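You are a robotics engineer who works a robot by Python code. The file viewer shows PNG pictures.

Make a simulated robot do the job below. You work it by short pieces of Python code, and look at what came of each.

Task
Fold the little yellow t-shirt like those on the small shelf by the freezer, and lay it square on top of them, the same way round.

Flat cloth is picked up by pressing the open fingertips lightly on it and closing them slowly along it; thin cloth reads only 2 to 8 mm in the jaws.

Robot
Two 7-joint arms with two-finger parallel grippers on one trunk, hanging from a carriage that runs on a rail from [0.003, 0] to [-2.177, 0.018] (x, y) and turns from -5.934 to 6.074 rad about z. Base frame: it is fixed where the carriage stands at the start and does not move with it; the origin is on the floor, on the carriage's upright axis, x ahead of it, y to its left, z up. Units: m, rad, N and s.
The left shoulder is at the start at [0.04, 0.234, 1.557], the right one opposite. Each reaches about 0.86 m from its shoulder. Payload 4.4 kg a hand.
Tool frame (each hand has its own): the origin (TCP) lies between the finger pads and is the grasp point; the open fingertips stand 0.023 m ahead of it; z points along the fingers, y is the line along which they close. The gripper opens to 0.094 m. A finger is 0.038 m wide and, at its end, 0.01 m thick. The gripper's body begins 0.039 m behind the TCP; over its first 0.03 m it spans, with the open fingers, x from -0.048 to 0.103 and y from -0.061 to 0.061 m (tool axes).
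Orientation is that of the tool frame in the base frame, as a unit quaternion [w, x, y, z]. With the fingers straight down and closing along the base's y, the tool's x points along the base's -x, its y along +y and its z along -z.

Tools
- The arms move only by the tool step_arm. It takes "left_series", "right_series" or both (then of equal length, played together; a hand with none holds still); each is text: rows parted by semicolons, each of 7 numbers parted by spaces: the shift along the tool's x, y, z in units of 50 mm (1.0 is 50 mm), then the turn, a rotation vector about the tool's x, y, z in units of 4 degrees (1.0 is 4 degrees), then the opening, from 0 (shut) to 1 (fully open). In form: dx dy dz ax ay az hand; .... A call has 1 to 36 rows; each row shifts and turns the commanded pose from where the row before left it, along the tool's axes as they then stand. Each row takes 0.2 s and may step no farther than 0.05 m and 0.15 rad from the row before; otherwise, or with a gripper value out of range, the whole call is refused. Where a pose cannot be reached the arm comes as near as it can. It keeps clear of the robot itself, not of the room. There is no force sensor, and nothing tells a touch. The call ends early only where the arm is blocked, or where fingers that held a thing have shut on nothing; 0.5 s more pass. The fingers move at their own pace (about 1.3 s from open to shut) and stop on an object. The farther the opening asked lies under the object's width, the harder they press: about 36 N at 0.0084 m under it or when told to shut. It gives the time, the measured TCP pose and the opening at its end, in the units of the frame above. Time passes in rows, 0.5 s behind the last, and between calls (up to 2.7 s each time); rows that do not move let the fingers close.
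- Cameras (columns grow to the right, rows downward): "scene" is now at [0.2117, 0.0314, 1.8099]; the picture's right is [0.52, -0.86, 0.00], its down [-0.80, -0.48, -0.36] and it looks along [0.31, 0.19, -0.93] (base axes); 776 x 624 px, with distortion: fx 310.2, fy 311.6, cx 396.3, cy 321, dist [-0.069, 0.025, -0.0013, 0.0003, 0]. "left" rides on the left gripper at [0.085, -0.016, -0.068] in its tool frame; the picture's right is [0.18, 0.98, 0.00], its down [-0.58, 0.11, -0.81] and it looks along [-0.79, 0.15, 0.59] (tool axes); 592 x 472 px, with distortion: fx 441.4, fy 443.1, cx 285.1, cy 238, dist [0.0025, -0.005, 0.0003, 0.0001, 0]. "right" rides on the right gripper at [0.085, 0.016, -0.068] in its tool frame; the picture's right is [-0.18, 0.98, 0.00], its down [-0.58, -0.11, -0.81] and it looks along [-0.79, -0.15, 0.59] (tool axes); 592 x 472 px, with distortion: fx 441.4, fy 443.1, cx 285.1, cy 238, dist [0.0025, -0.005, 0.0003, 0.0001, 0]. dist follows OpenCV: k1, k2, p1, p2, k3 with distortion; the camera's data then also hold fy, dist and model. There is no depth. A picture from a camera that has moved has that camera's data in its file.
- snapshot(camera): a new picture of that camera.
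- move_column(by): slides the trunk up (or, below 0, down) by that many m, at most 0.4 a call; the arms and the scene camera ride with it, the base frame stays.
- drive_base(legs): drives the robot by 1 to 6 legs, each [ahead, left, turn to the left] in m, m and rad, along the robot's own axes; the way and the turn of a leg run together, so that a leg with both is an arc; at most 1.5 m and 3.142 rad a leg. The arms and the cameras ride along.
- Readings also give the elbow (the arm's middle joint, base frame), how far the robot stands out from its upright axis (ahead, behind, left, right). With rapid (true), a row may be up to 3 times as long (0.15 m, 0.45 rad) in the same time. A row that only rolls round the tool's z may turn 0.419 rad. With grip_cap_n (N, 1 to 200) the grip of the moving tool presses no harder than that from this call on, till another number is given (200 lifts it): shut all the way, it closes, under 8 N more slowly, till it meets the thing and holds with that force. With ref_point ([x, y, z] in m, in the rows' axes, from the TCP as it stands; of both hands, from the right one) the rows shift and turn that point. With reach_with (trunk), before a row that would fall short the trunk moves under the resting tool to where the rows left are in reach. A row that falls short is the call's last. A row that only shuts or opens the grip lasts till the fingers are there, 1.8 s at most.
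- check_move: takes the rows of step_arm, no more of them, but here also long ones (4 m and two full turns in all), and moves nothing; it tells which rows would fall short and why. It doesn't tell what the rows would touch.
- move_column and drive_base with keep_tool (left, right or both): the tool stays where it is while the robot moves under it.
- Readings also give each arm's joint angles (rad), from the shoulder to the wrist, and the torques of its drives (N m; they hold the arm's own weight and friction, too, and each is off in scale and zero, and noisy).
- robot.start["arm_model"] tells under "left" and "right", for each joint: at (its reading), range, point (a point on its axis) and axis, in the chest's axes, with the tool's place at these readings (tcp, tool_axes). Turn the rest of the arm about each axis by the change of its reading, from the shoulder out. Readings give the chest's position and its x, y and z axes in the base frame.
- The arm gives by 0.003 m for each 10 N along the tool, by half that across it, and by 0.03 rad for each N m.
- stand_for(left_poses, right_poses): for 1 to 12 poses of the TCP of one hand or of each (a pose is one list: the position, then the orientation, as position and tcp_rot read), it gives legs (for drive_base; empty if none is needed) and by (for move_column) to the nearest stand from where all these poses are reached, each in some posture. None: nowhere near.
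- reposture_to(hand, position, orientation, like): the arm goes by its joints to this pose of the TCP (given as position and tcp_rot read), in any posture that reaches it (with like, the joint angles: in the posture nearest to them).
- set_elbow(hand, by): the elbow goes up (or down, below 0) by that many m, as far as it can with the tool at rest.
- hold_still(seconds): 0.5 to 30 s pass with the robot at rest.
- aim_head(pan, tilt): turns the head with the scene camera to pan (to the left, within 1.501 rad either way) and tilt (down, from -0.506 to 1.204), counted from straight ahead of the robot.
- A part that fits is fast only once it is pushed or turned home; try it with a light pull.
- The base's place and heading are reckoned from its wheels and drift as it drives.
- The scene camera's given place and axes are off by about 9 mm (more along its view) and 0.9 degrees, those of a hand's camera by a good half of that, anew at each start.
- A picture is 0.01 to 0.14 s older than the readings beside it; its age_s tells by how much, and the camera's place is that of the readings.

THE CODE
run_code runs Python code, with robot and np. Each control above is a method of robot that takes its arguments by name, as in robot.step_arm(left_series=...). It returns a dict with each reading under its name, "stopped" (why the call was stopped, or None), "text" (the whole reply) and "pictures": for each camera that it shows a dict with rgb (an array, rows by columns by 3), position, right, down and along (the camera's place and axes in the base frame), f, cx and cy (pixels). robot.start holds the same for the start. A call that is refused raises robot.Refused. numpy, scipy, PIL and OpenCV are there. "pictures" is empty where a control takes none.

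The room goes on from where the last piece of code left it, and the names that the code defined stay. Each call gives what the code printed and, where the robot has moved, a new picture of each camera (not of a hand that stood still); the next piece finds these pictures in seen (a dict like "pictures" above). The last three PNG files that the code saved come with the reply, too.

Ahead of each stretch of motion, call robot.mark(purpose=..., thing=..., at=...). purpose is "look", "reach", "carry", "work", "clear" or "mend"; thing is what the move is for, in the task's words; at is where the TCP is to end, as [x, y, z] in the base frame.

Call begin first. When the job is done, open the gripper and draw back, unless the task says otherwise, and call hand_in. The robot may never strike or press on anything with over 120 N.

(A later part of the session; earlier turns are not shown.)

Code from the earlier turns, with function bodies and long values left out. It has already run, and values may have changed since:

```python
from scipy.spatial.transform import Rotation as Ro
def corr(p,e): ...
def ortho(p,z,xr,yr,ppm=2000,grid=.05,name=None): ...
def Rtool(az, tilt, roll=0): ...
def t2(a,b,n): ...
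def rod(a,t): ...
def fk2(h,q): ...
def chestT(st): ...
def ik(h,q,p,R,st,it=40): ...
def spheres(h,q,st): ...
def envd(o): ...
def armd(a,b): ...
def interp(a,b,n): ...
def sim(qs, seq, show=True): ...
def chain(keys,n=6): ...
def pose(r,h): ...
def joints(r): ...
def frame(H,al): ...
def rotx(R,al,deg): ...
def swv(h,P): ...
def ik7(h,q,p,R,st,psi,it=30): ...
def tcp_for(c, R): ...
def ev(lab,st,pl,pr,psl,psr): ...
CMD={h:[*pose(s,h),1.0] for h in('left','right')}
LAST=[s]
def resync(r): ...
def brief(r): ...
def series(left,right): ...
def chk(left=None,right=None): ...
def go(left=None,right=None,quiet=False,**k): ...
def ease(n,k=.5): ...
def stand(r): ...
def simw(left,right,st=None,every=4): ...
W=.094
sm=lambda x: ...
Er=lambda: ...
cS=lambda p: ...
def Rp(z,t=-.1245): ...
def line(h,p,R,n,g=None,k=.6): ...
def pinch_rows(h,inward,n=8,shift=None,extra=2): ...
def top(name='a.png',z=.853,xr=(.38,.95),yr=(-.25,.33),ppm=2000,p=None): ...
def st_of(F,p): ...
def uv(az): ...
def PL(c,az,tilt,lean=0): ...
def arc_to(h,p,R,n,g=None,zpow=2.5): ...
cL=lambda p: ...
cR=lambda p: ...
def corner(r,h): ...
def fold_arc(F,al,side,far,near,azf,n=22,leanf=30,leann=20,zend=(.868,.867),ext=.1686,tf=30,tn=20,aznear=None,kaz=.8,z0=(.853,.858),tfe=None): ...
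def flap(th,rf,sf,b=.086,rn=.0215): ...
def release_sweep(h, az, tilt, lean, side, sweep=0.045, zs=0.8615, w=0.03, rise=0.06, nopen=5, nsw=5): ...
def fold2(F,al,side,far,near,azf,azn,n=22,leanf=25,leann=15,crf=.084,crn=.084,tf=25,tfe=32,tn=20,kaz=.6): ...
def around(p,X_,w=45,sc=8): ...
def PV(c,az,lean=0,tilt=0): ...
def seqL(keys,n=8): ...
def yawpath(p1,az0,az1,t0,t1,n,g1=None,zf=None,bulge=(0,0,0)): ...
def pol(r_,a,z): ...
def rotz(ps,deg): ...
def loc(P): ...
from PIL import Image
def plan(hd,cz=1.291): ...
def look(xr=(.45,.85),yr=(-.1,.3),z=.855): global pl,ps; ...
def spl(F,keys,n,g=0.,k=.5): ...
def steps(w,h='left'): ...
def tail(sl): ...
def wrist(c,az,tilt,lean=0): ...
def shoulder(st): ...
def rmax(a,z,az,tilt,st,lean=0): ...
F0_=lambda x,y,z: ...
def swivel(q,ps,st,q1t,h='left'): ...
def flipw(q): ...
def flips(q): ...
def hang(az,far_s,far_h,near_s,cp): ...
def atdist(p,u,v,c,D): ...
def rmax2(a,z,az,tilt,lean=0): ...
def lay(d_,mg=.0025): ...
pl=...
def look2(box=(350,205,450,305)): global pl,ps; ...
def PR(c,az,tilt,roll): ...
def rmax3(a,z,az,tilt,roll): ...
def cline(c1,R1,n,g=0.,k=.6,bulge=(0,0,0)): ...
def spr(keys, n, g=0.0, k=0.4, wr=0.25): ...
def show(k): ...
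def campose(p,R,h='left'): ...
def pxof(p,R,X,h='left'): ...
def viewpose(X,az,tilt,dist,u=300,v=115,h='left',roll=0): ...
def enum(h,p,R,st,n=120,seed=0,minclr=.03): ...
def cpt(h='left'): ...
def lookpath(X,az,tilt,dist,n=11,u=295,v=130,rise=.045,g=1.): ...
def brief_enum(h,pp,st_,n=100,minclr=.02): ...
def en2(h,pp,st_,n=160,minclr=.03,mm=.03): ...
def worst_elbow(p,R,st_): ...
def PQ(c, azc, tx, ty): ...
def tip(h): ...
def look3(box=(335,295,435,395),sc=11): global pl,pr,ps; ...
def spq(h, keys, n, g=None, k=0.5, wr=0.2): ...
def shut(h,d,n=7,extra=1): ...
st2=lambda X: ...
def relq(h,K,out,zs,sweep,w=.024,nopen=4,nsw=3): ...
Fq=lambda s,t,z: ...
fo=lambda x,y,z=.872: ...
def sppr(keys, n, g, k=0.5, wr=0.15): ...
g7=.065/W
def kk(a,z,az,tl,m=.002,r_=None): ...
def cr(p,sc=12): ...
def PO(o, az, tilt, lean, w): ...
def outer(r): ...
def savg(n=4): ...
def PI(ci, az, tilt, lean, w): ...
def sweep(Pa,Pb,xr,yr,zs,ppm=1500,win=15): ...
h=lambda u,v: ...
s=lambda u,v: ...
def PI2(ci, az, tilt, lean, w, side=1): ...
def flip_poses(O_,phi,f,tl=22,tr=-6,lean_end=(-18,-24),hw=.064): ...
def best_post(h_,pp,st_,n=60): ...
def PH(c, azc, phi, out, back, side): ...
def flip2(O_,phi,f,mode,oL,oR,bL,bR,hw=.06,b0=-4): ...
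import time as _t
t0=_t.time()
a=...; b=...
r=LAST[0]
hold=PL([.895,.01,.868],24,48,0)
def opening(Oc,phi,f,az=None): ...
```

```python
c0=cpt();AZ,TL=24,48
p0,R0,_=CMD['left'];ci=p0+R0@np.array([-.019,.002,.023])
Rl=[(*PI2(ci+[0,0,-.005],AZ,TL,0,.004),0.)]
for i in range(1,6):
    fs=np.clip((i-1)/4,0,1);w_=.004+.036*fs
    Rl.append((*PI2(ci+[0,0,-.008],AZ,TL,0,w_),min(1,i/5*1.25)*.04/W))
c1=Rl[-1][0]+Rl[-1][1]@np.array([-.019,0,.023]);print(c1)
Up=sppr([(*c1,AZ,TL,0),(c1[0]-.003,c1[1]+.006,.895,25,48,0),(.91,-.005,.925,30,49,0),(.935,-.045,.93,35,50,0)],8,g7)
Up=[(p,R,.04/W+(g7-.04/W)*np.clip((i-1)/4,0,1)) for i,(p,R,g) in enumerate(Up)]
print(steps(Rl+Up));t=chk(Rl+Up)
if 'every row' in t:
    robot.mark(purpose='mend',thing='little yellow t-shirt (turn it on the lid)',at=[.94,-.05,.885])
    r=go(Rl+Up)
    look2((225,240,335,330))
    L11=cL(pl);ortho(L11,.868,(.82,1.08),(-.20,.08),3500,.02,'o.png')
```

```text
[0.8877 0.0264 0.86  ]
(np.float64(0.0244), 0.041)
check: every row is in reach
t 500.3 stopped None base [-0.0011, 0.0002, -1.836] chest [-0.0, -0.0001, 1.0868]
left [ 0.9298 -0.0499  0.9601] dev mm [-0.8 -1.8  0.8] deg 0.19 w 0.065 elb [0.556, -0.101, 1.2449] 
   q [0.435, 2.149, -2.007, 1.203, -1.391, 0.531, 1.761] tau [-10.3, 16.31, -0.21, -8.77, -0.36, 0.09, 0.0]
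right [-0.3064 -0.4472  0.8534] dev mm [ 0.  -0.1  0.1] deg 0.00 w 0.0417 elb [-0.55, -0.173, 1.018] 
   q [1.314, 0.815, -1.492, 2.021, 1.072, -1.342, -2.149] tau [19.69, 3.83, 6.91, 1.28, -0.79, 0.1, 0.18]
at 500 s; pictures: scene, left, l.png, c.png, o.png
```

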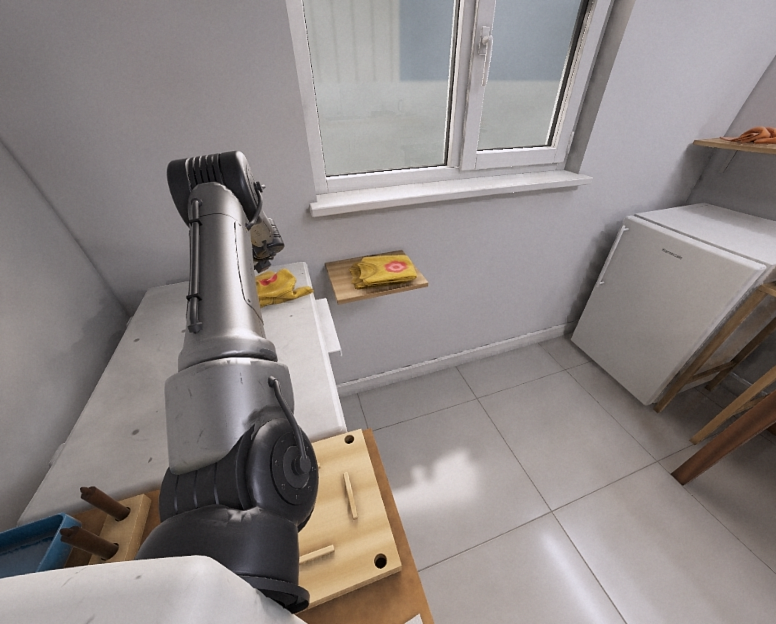

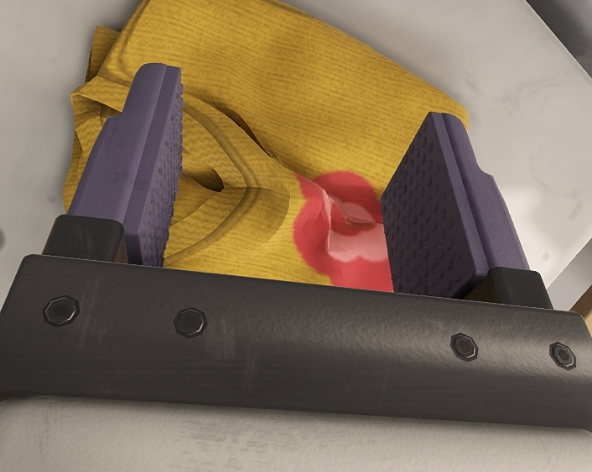

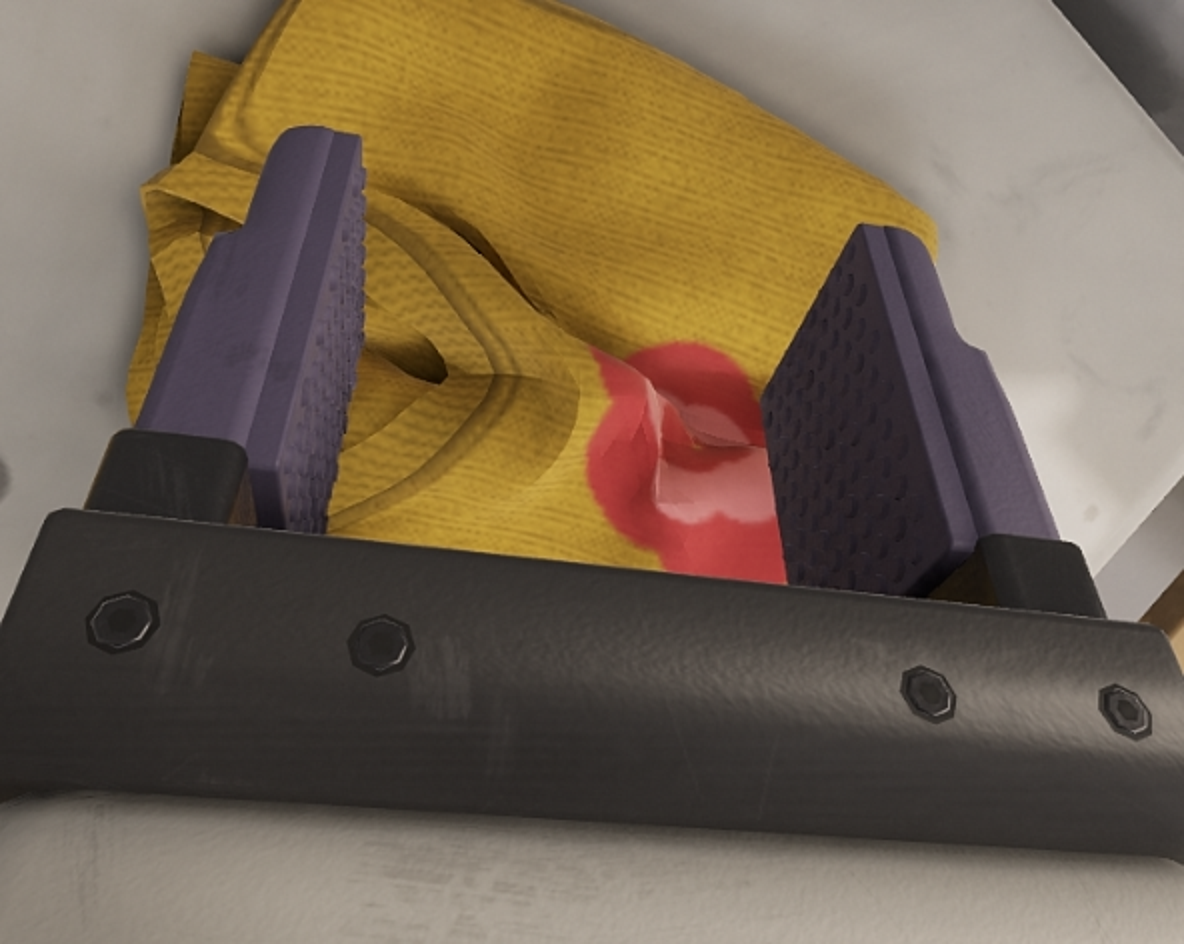

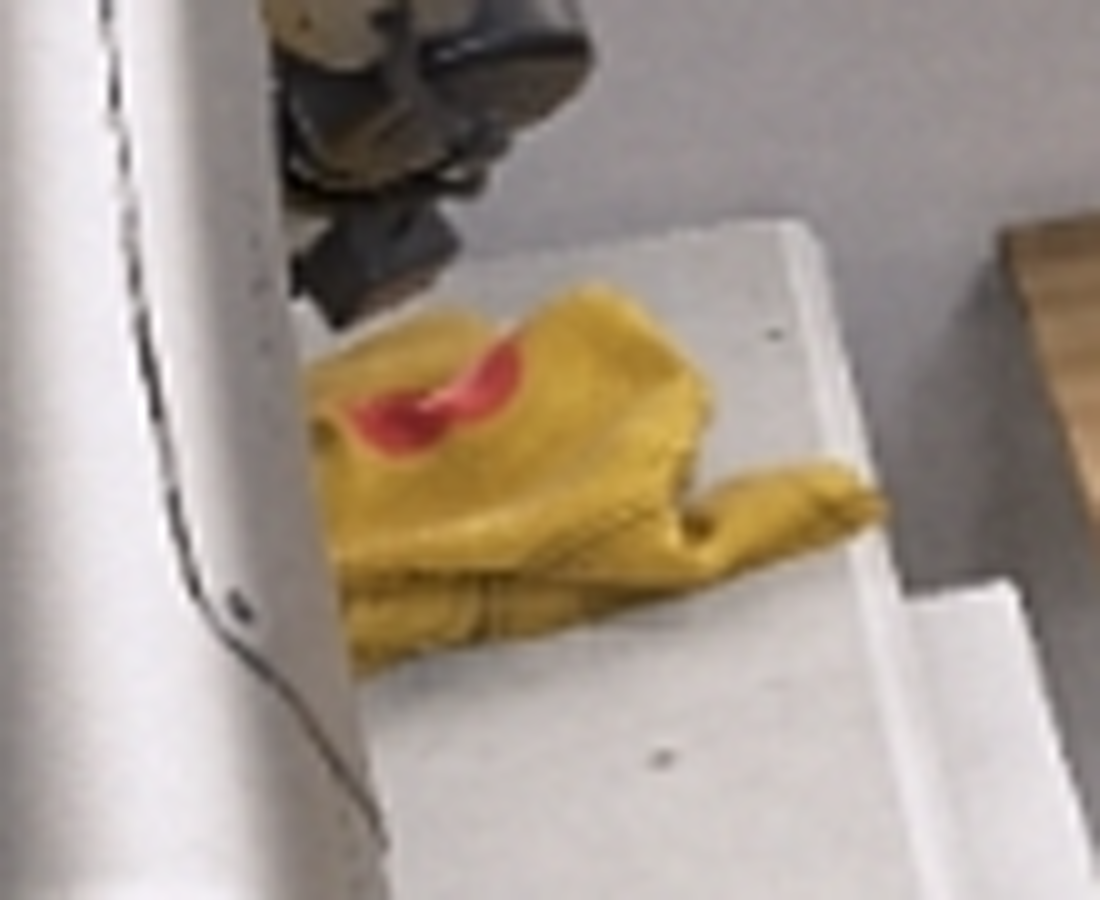

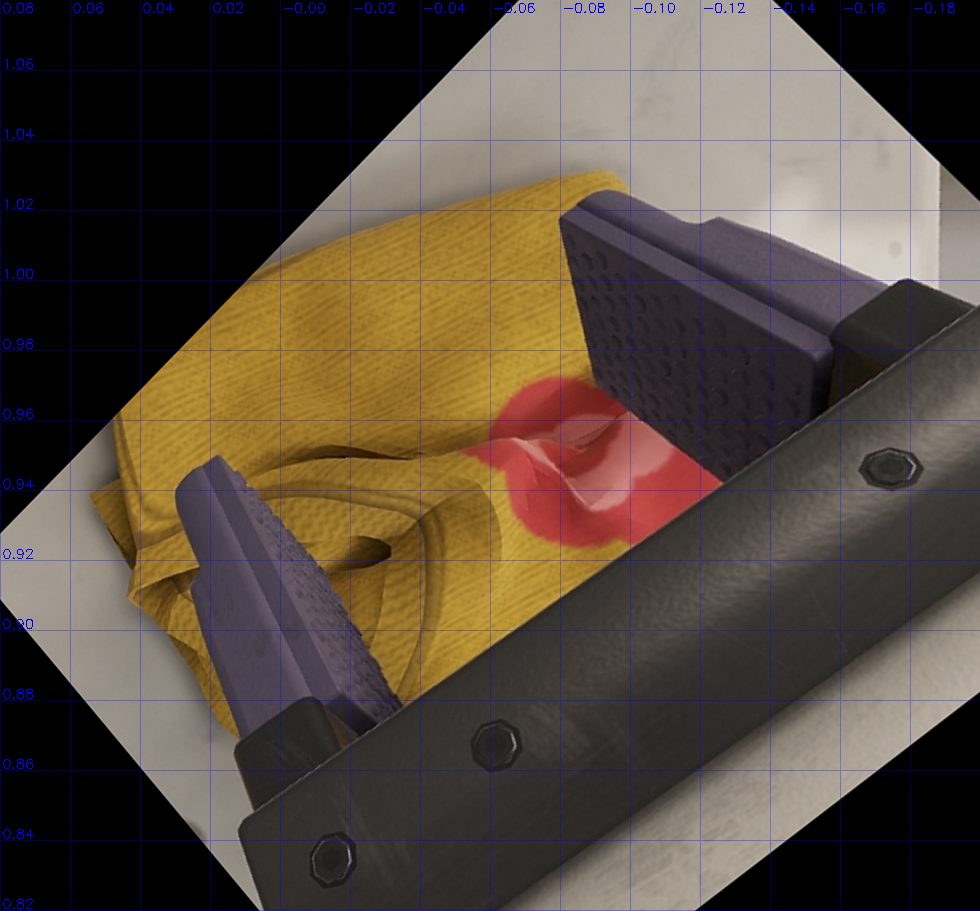

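```python
Dn=sppr([(.935,-.045,.93,35,50,0),(.934,-.056,.885,29,48,0),(.934,-.057,.8555,28,48,0)],6,g7)
for end in ((.745,.005,.855,-83,10,0),(.77,0,.855,-60,18,0),(.80,-.005,.855,-35,28,0)):
    Sl=sppr([(.934,-.057,.8555,28,48,0),(.87,-.03,.855,2,38,0),end],20 if end[3]<-50 else 14,g7)
    print(end,steps(Dn+Sl));t=chk(Dn+Sl)
    q=simw(Dn+Sl,None,every=8)
    if 'every row' in t: break
```

```text
(0.745, 0.005, 0.855, -83, 10, 0) (np.float64(0.0157), 0.131)
check: every row is in reach
0       err 0.000 0.000 arms 0.345 L lid 0.113 R table 0.056 elb [ 0.56 -0.1   1.24] [-0.55 -0.17  1.02] [ 0.4  2.1 -2.   1.2 -1.4  0.5  1.8] [ 1.3  0.8 -1.5  2.   1.1 -1.3 -2.1]
8       err 0.000 0.000 arms 0.345 L lid 0.051 R table 0.056 elb [ 0.56 -0.1   1.23] [-0.55 -0.17  1.02] [ 0.5  2.1 -2.2  1.3 -1.8  0.1  2.1] [ 1.3  0.8 -1.5  2.   1.1 -1.3 -2.1]
16      err 0.000 0.000 arms 0.345 L lid 0.061 R table 0.056 elb [ 0.53 -0.02  1.27] [-0.55 -0.17  1.02] [ 0.6  2.3 -2.3  1.5 -2.4 -0.4  1.7] [ 1.3  0.8 -1.5  2.   1.1 -1.3 -2.1]
24      err 0.000 0.000 arms 0.345 L lid 0.062 R table 0.056 elb [ 0.53 -0.02  1.28] [-0.55 -0.17  1.02] [ 0.6  2.3 -2.3  1.5 -2.8 -0.7  1.3] [ 1.3  0.8 -1.5  2.   1.1 -1.3 -2.1]
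25      err 0.000 0.000 arms 0.345 L lid 0.062 R table 0.056 elb [ 0.53 -0.03  1.28] [-0.55 -0.17  1.02] [ 0.6  2.3 -2.3  1.6 -2.8 -0.7  1.2] [ 1.3  0.8 -1.5  2.   1.1 -1.3 -2.1]
worst [0.0002 0.    ] [0.3447 0.0482 0.0562]
at 500 s; pictures: scene
```

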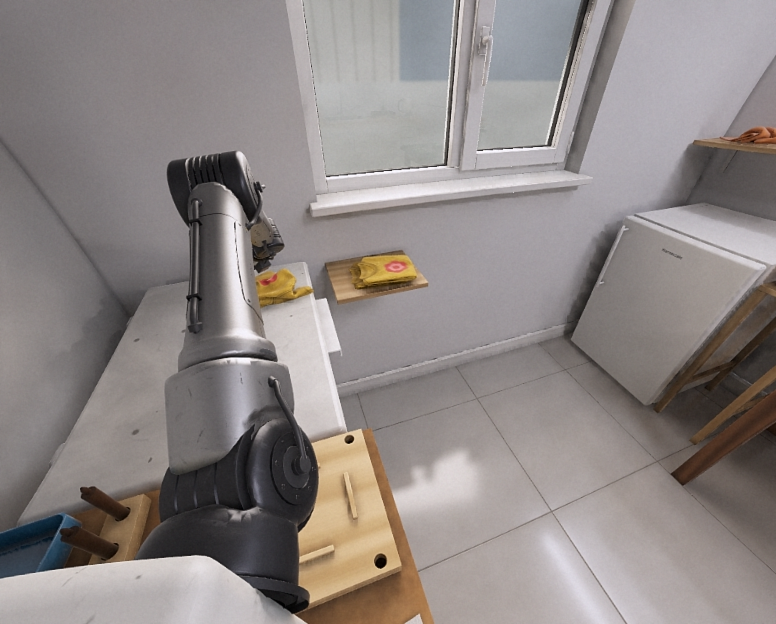

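```python
Sl=sppr([(.934,-.057,.8555,28,48,0),(.865,-.03,.855,2,38,0),(.728,-.002,.855,-85,10,0)],21,g7)
t=chk(Dn+Sl)
if 'every row' in t:
    robot.mark(purpose='mend',thing='little yellow t-shirt (turn it on the lid)',at=[float(v) for v in Sl[-1][0]])
    r=go(Dn+Sl)
    look2((170,290,290,390))
    L12=cL(pl);ortho(L12,.865,(.58,.88),(-.16,.14),3000,.02,'o.png')
```

```text
check: every row is in reach
t 506.1 stopped None base [-0.001, 0.0003, -1.836] chest [0.0005, -0.0002, 1.0863]
left [ 0.7287 -0.0096  0.8819] dev mm [ 0.1 -0.8  2.3] deg 0.47 w 0.0647 elb [0.536, -0.092, 1.283] 
   q [0.335, 2.244, -2.34, 1.635, -2.443, -0.75, 0.888] tau [-11.15, 12.35, -3.24, -4.62, -0.07, -0.13, -0.11]
right [-0.3057 -0.4473  0.8531] dev mm [ 0.7 -0.2 -0.2] deg 0.16 w 0.0417 elb [-0.55, -0.173, 1.018] 
   q [1.314, 0.815, -1.491, 2.021, 1.073, -1.342, -2.149] tau [20.13, 3.8, 7.02, 1.78, -0.7, 0.0, 0.19]
at 507 s; pictures: scene, left, l.png, c.png, o.png
```

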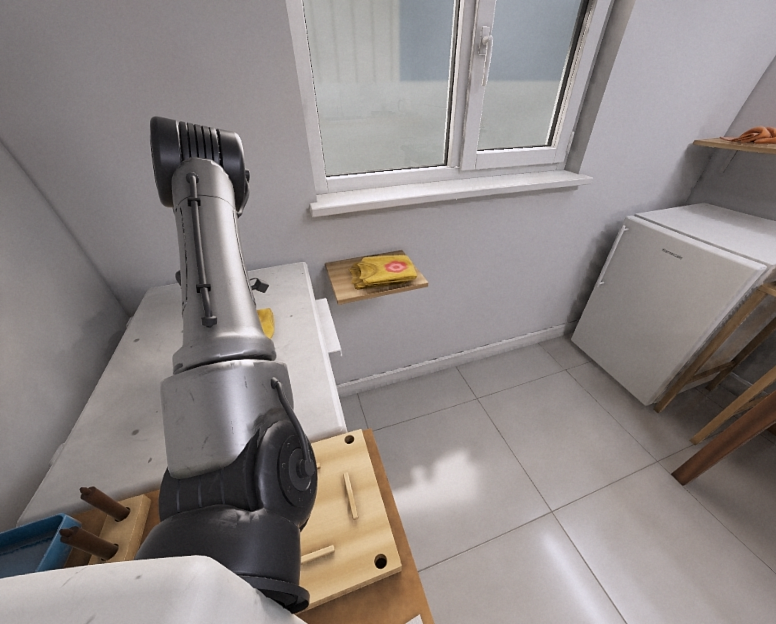

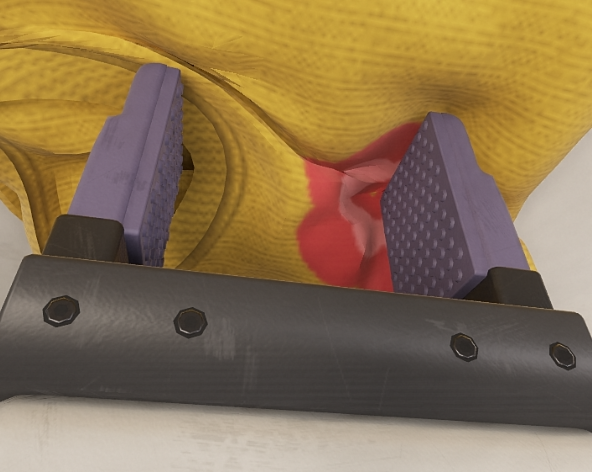

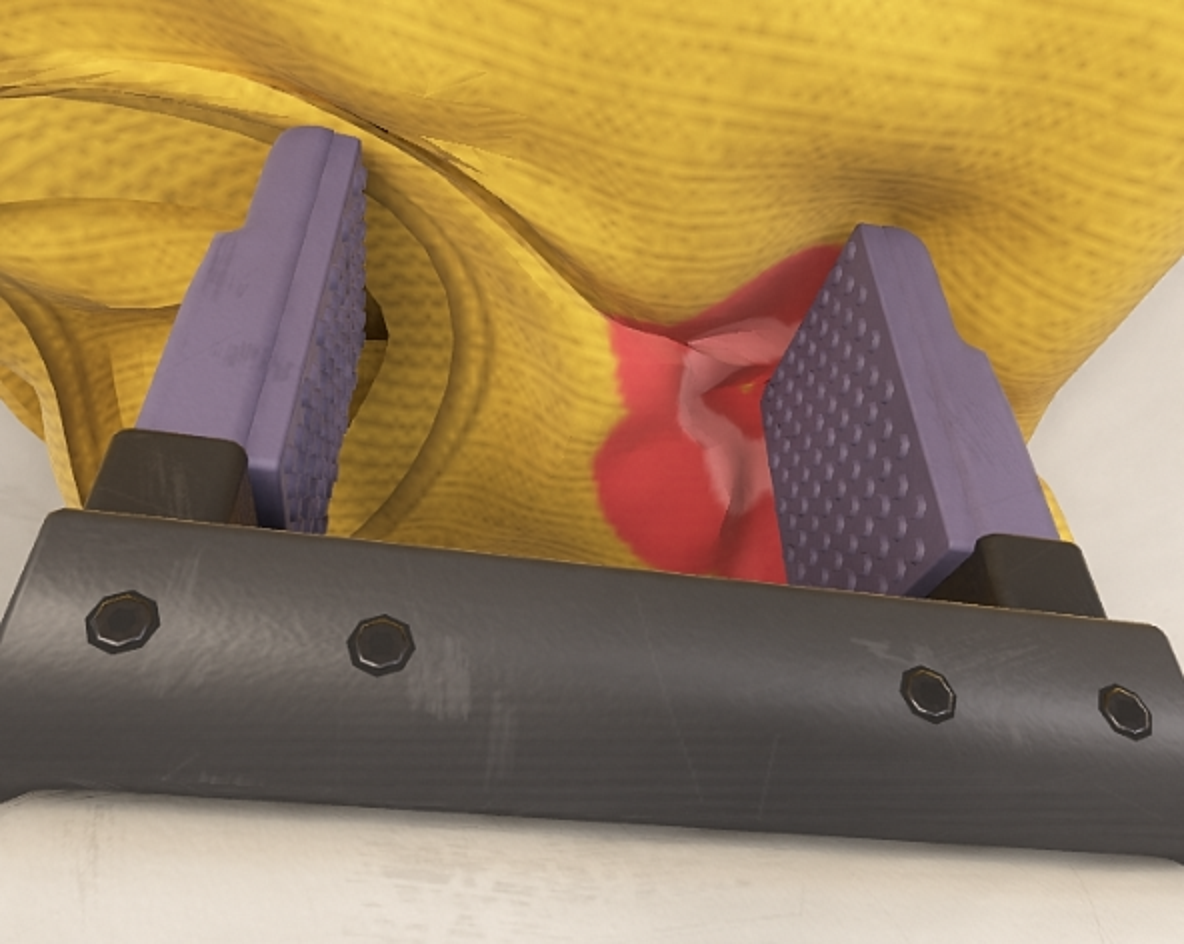

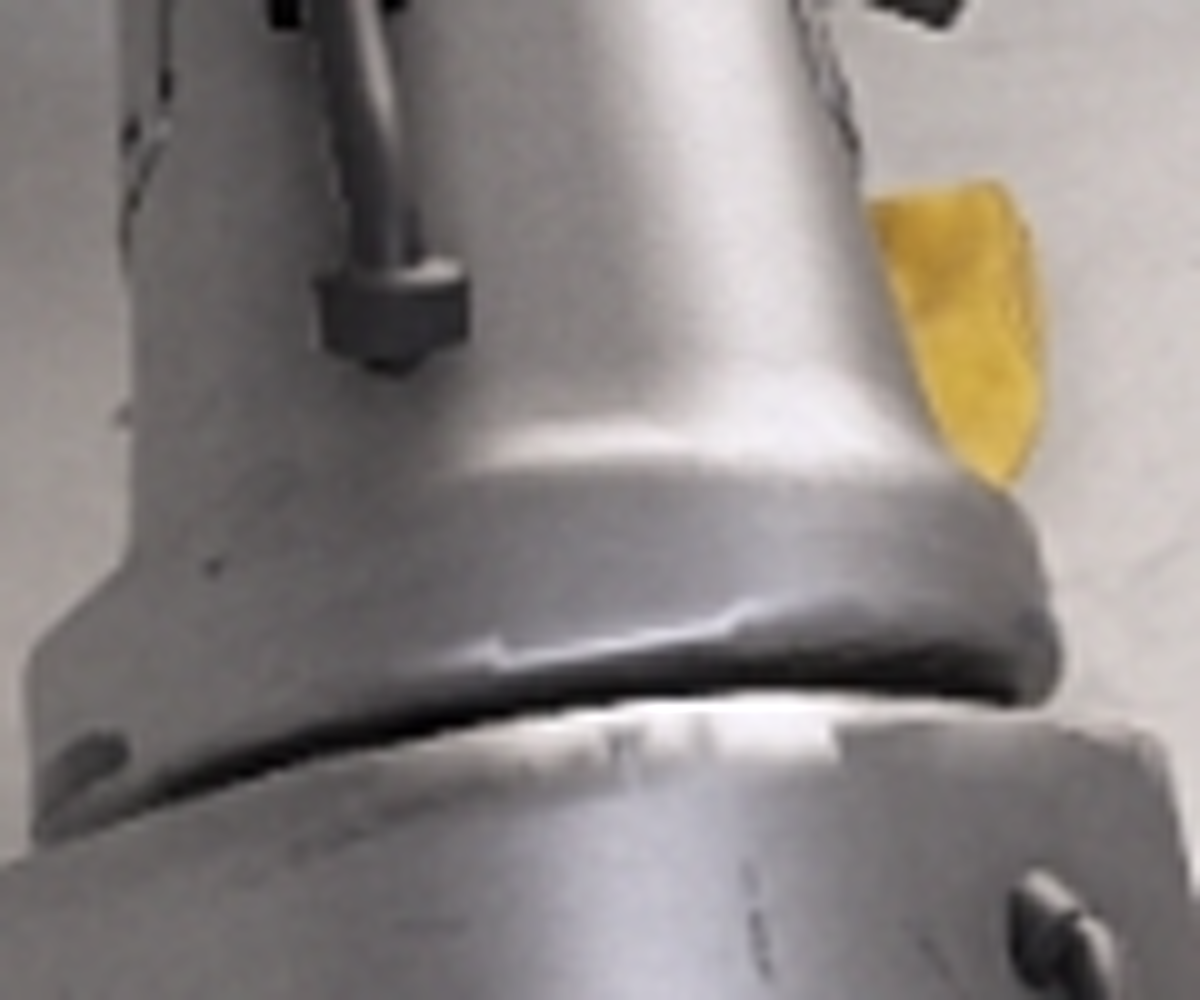

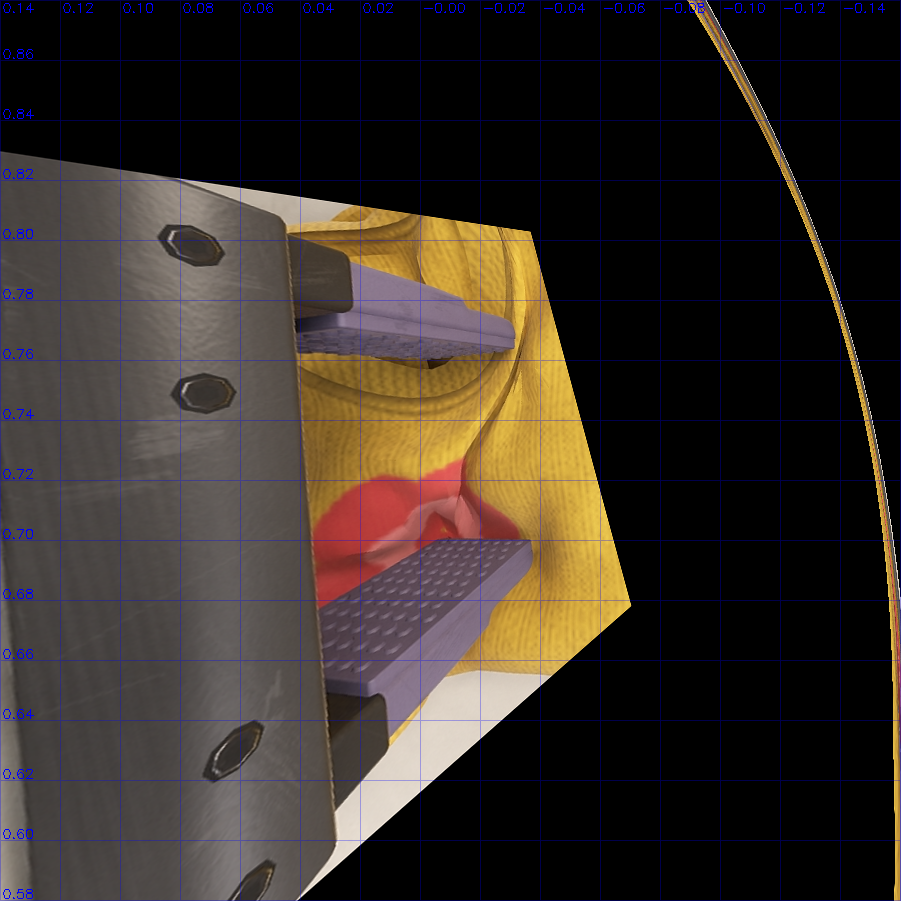

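```python
import inspect
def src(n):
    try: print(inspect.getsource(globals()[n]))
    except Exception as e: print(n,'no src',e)
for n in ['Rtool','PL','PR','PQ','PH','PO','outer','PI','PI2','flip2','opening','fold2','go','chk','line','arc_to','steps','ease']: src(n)
```

```text
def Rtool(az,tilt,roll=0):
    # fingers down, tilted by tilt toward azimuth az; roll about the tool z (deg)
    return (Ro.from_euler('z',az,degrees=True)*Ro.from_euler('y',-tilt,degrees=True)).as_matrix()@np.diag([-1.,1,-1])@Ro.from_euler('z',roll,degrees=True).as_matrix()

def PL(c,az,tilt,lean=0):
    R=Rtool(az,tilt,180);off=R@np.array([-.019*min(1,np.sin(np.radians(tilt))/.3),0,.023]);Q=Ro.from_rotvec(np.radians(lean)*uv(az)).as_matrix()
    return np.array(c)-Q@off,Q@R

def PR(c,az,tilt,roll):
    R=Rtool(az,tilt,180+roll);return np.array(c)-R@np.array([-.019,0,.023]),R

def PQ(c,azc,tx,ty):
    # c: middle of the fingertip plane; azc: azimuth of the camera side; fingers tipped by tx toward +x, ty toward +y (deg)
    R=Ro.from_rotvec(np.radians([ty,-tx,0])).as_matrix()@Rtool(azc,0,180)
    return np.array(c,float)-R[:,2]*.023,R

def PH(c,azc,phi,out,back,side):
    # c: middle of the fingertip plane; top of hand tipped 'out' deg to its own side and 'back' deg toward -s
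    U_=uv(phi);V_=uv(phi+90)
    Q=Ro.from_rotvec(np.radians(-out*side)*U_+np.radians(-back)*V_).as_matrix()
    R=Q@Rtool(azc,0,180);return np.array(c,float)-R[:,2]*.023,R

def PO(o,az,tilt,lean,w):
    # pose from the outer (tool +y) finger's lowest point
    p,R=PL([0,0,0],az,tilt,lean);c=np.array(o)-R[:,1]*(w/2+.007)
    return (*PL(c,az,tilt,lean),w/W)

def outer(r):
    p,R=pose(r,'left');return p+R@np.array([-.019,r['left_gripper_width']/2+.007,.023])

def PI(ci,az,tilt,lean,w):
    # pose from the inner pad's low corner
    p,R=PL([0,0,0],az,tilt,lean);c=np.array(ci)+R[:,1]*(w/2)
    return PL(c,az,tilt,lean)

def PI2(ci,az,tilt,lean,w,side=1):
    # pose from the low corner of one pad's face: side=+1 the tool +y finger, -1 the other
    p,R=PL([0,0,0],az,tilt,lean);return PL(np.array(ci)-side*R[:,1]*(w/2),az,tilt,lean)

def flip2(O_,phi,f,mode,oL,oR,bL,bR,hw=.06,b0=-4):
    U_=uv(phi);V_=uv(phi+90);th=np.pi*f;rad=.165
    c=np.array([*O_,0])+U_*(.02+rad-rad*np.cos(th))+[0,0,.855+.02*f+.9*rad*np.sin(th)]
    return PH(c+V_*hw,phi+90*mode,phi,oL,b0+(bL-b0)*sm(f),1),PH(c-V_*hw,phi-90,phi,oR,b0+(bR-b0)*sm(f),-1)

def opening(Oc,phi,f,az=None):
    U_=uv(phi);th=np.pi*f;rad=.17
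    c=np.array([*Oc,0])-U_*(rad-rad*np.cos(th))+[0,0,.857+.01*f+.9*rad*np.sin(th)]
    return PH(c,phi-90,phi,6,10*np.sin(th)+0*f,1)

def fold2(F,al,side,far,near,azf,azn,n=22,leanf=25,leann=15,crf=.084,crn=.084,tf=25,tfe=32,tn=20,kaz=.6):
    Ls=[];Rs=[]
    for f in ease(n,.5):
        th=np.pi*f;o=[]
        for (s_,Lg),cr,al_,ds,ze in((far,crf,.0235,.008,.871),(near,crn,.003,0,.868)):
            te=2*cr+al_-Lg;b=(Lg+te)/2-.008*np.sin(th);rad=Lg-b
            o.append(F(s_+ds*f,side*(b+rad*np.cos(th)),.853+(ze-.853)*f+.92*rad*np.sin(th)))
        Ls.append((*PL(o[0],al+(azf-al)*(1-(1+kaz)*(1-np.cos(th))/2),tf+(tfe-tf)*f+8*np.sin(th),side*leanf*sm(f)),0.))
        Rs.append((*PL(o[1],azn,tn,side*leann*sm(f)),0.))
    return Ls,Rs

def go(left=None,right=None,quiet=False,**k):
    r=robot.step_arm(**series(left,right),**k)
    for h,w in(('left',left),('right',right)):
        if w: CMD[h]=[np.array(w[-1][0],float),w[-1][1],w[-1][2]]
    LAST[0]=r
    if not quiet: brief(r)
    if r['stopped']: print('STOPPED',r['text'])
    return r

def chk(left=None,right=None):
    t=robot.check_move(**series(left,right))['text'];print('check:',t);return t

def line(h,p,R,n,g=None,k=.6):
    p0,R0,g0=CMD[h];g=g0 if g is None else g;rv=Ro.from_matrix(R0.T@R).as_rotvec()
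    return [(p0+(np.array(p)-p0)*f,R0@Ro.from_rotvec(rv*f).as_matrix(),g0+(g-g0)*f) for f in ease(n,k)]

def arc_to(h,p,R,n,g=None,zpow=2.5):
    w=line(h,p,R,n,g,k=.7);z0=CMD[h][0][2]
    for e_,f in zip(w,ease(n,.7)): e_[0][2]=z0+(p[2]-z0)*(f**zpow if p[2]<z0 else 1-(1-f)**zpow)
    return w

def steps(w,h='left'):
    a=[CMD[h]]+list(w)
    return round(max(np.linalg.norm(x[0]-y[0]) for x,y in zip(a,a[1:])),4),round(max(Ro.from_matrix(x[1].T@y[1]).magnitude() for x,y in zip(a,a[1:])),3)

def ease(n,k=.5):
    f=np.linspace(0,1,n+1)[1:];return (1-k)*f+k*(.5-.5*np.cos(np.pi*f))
at 507 s; pictures: none, as the robot has not moved
```

```python
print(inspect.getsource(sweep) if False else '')
S=savg()
pl=robot.snapshot(camera='left')['pictures']['left'];Image.fromarray(pl['rgb']).resize((1184,944)).save('l.png')
Image.fromarray(S['rgb']).resize((1552,1248)).save('s.png')
ortho(S,.86,(.5,1.15),(-.62,.2),1300,grid=.05,name='o.png')
brief(LAST[0])
```

```text
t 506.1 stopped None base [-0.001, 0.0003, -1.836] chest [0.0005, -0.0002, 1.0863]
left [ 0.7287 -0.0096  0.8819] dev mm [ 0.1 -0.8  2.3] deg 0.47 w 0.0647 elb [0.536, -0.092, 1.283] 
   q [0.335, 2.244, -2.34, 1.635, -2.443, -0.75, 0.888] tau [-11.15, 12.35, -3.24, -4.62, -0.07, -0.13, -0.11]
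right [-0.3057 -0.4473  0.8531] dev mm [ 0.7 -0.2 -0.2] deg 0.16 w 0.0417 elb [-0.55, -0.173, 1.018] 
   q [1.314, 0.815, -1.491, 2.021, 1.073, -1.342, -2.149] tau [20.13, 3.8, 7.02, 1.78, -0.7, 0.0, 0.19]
at 507 s; pictures: l.png, s.png, o.png
```

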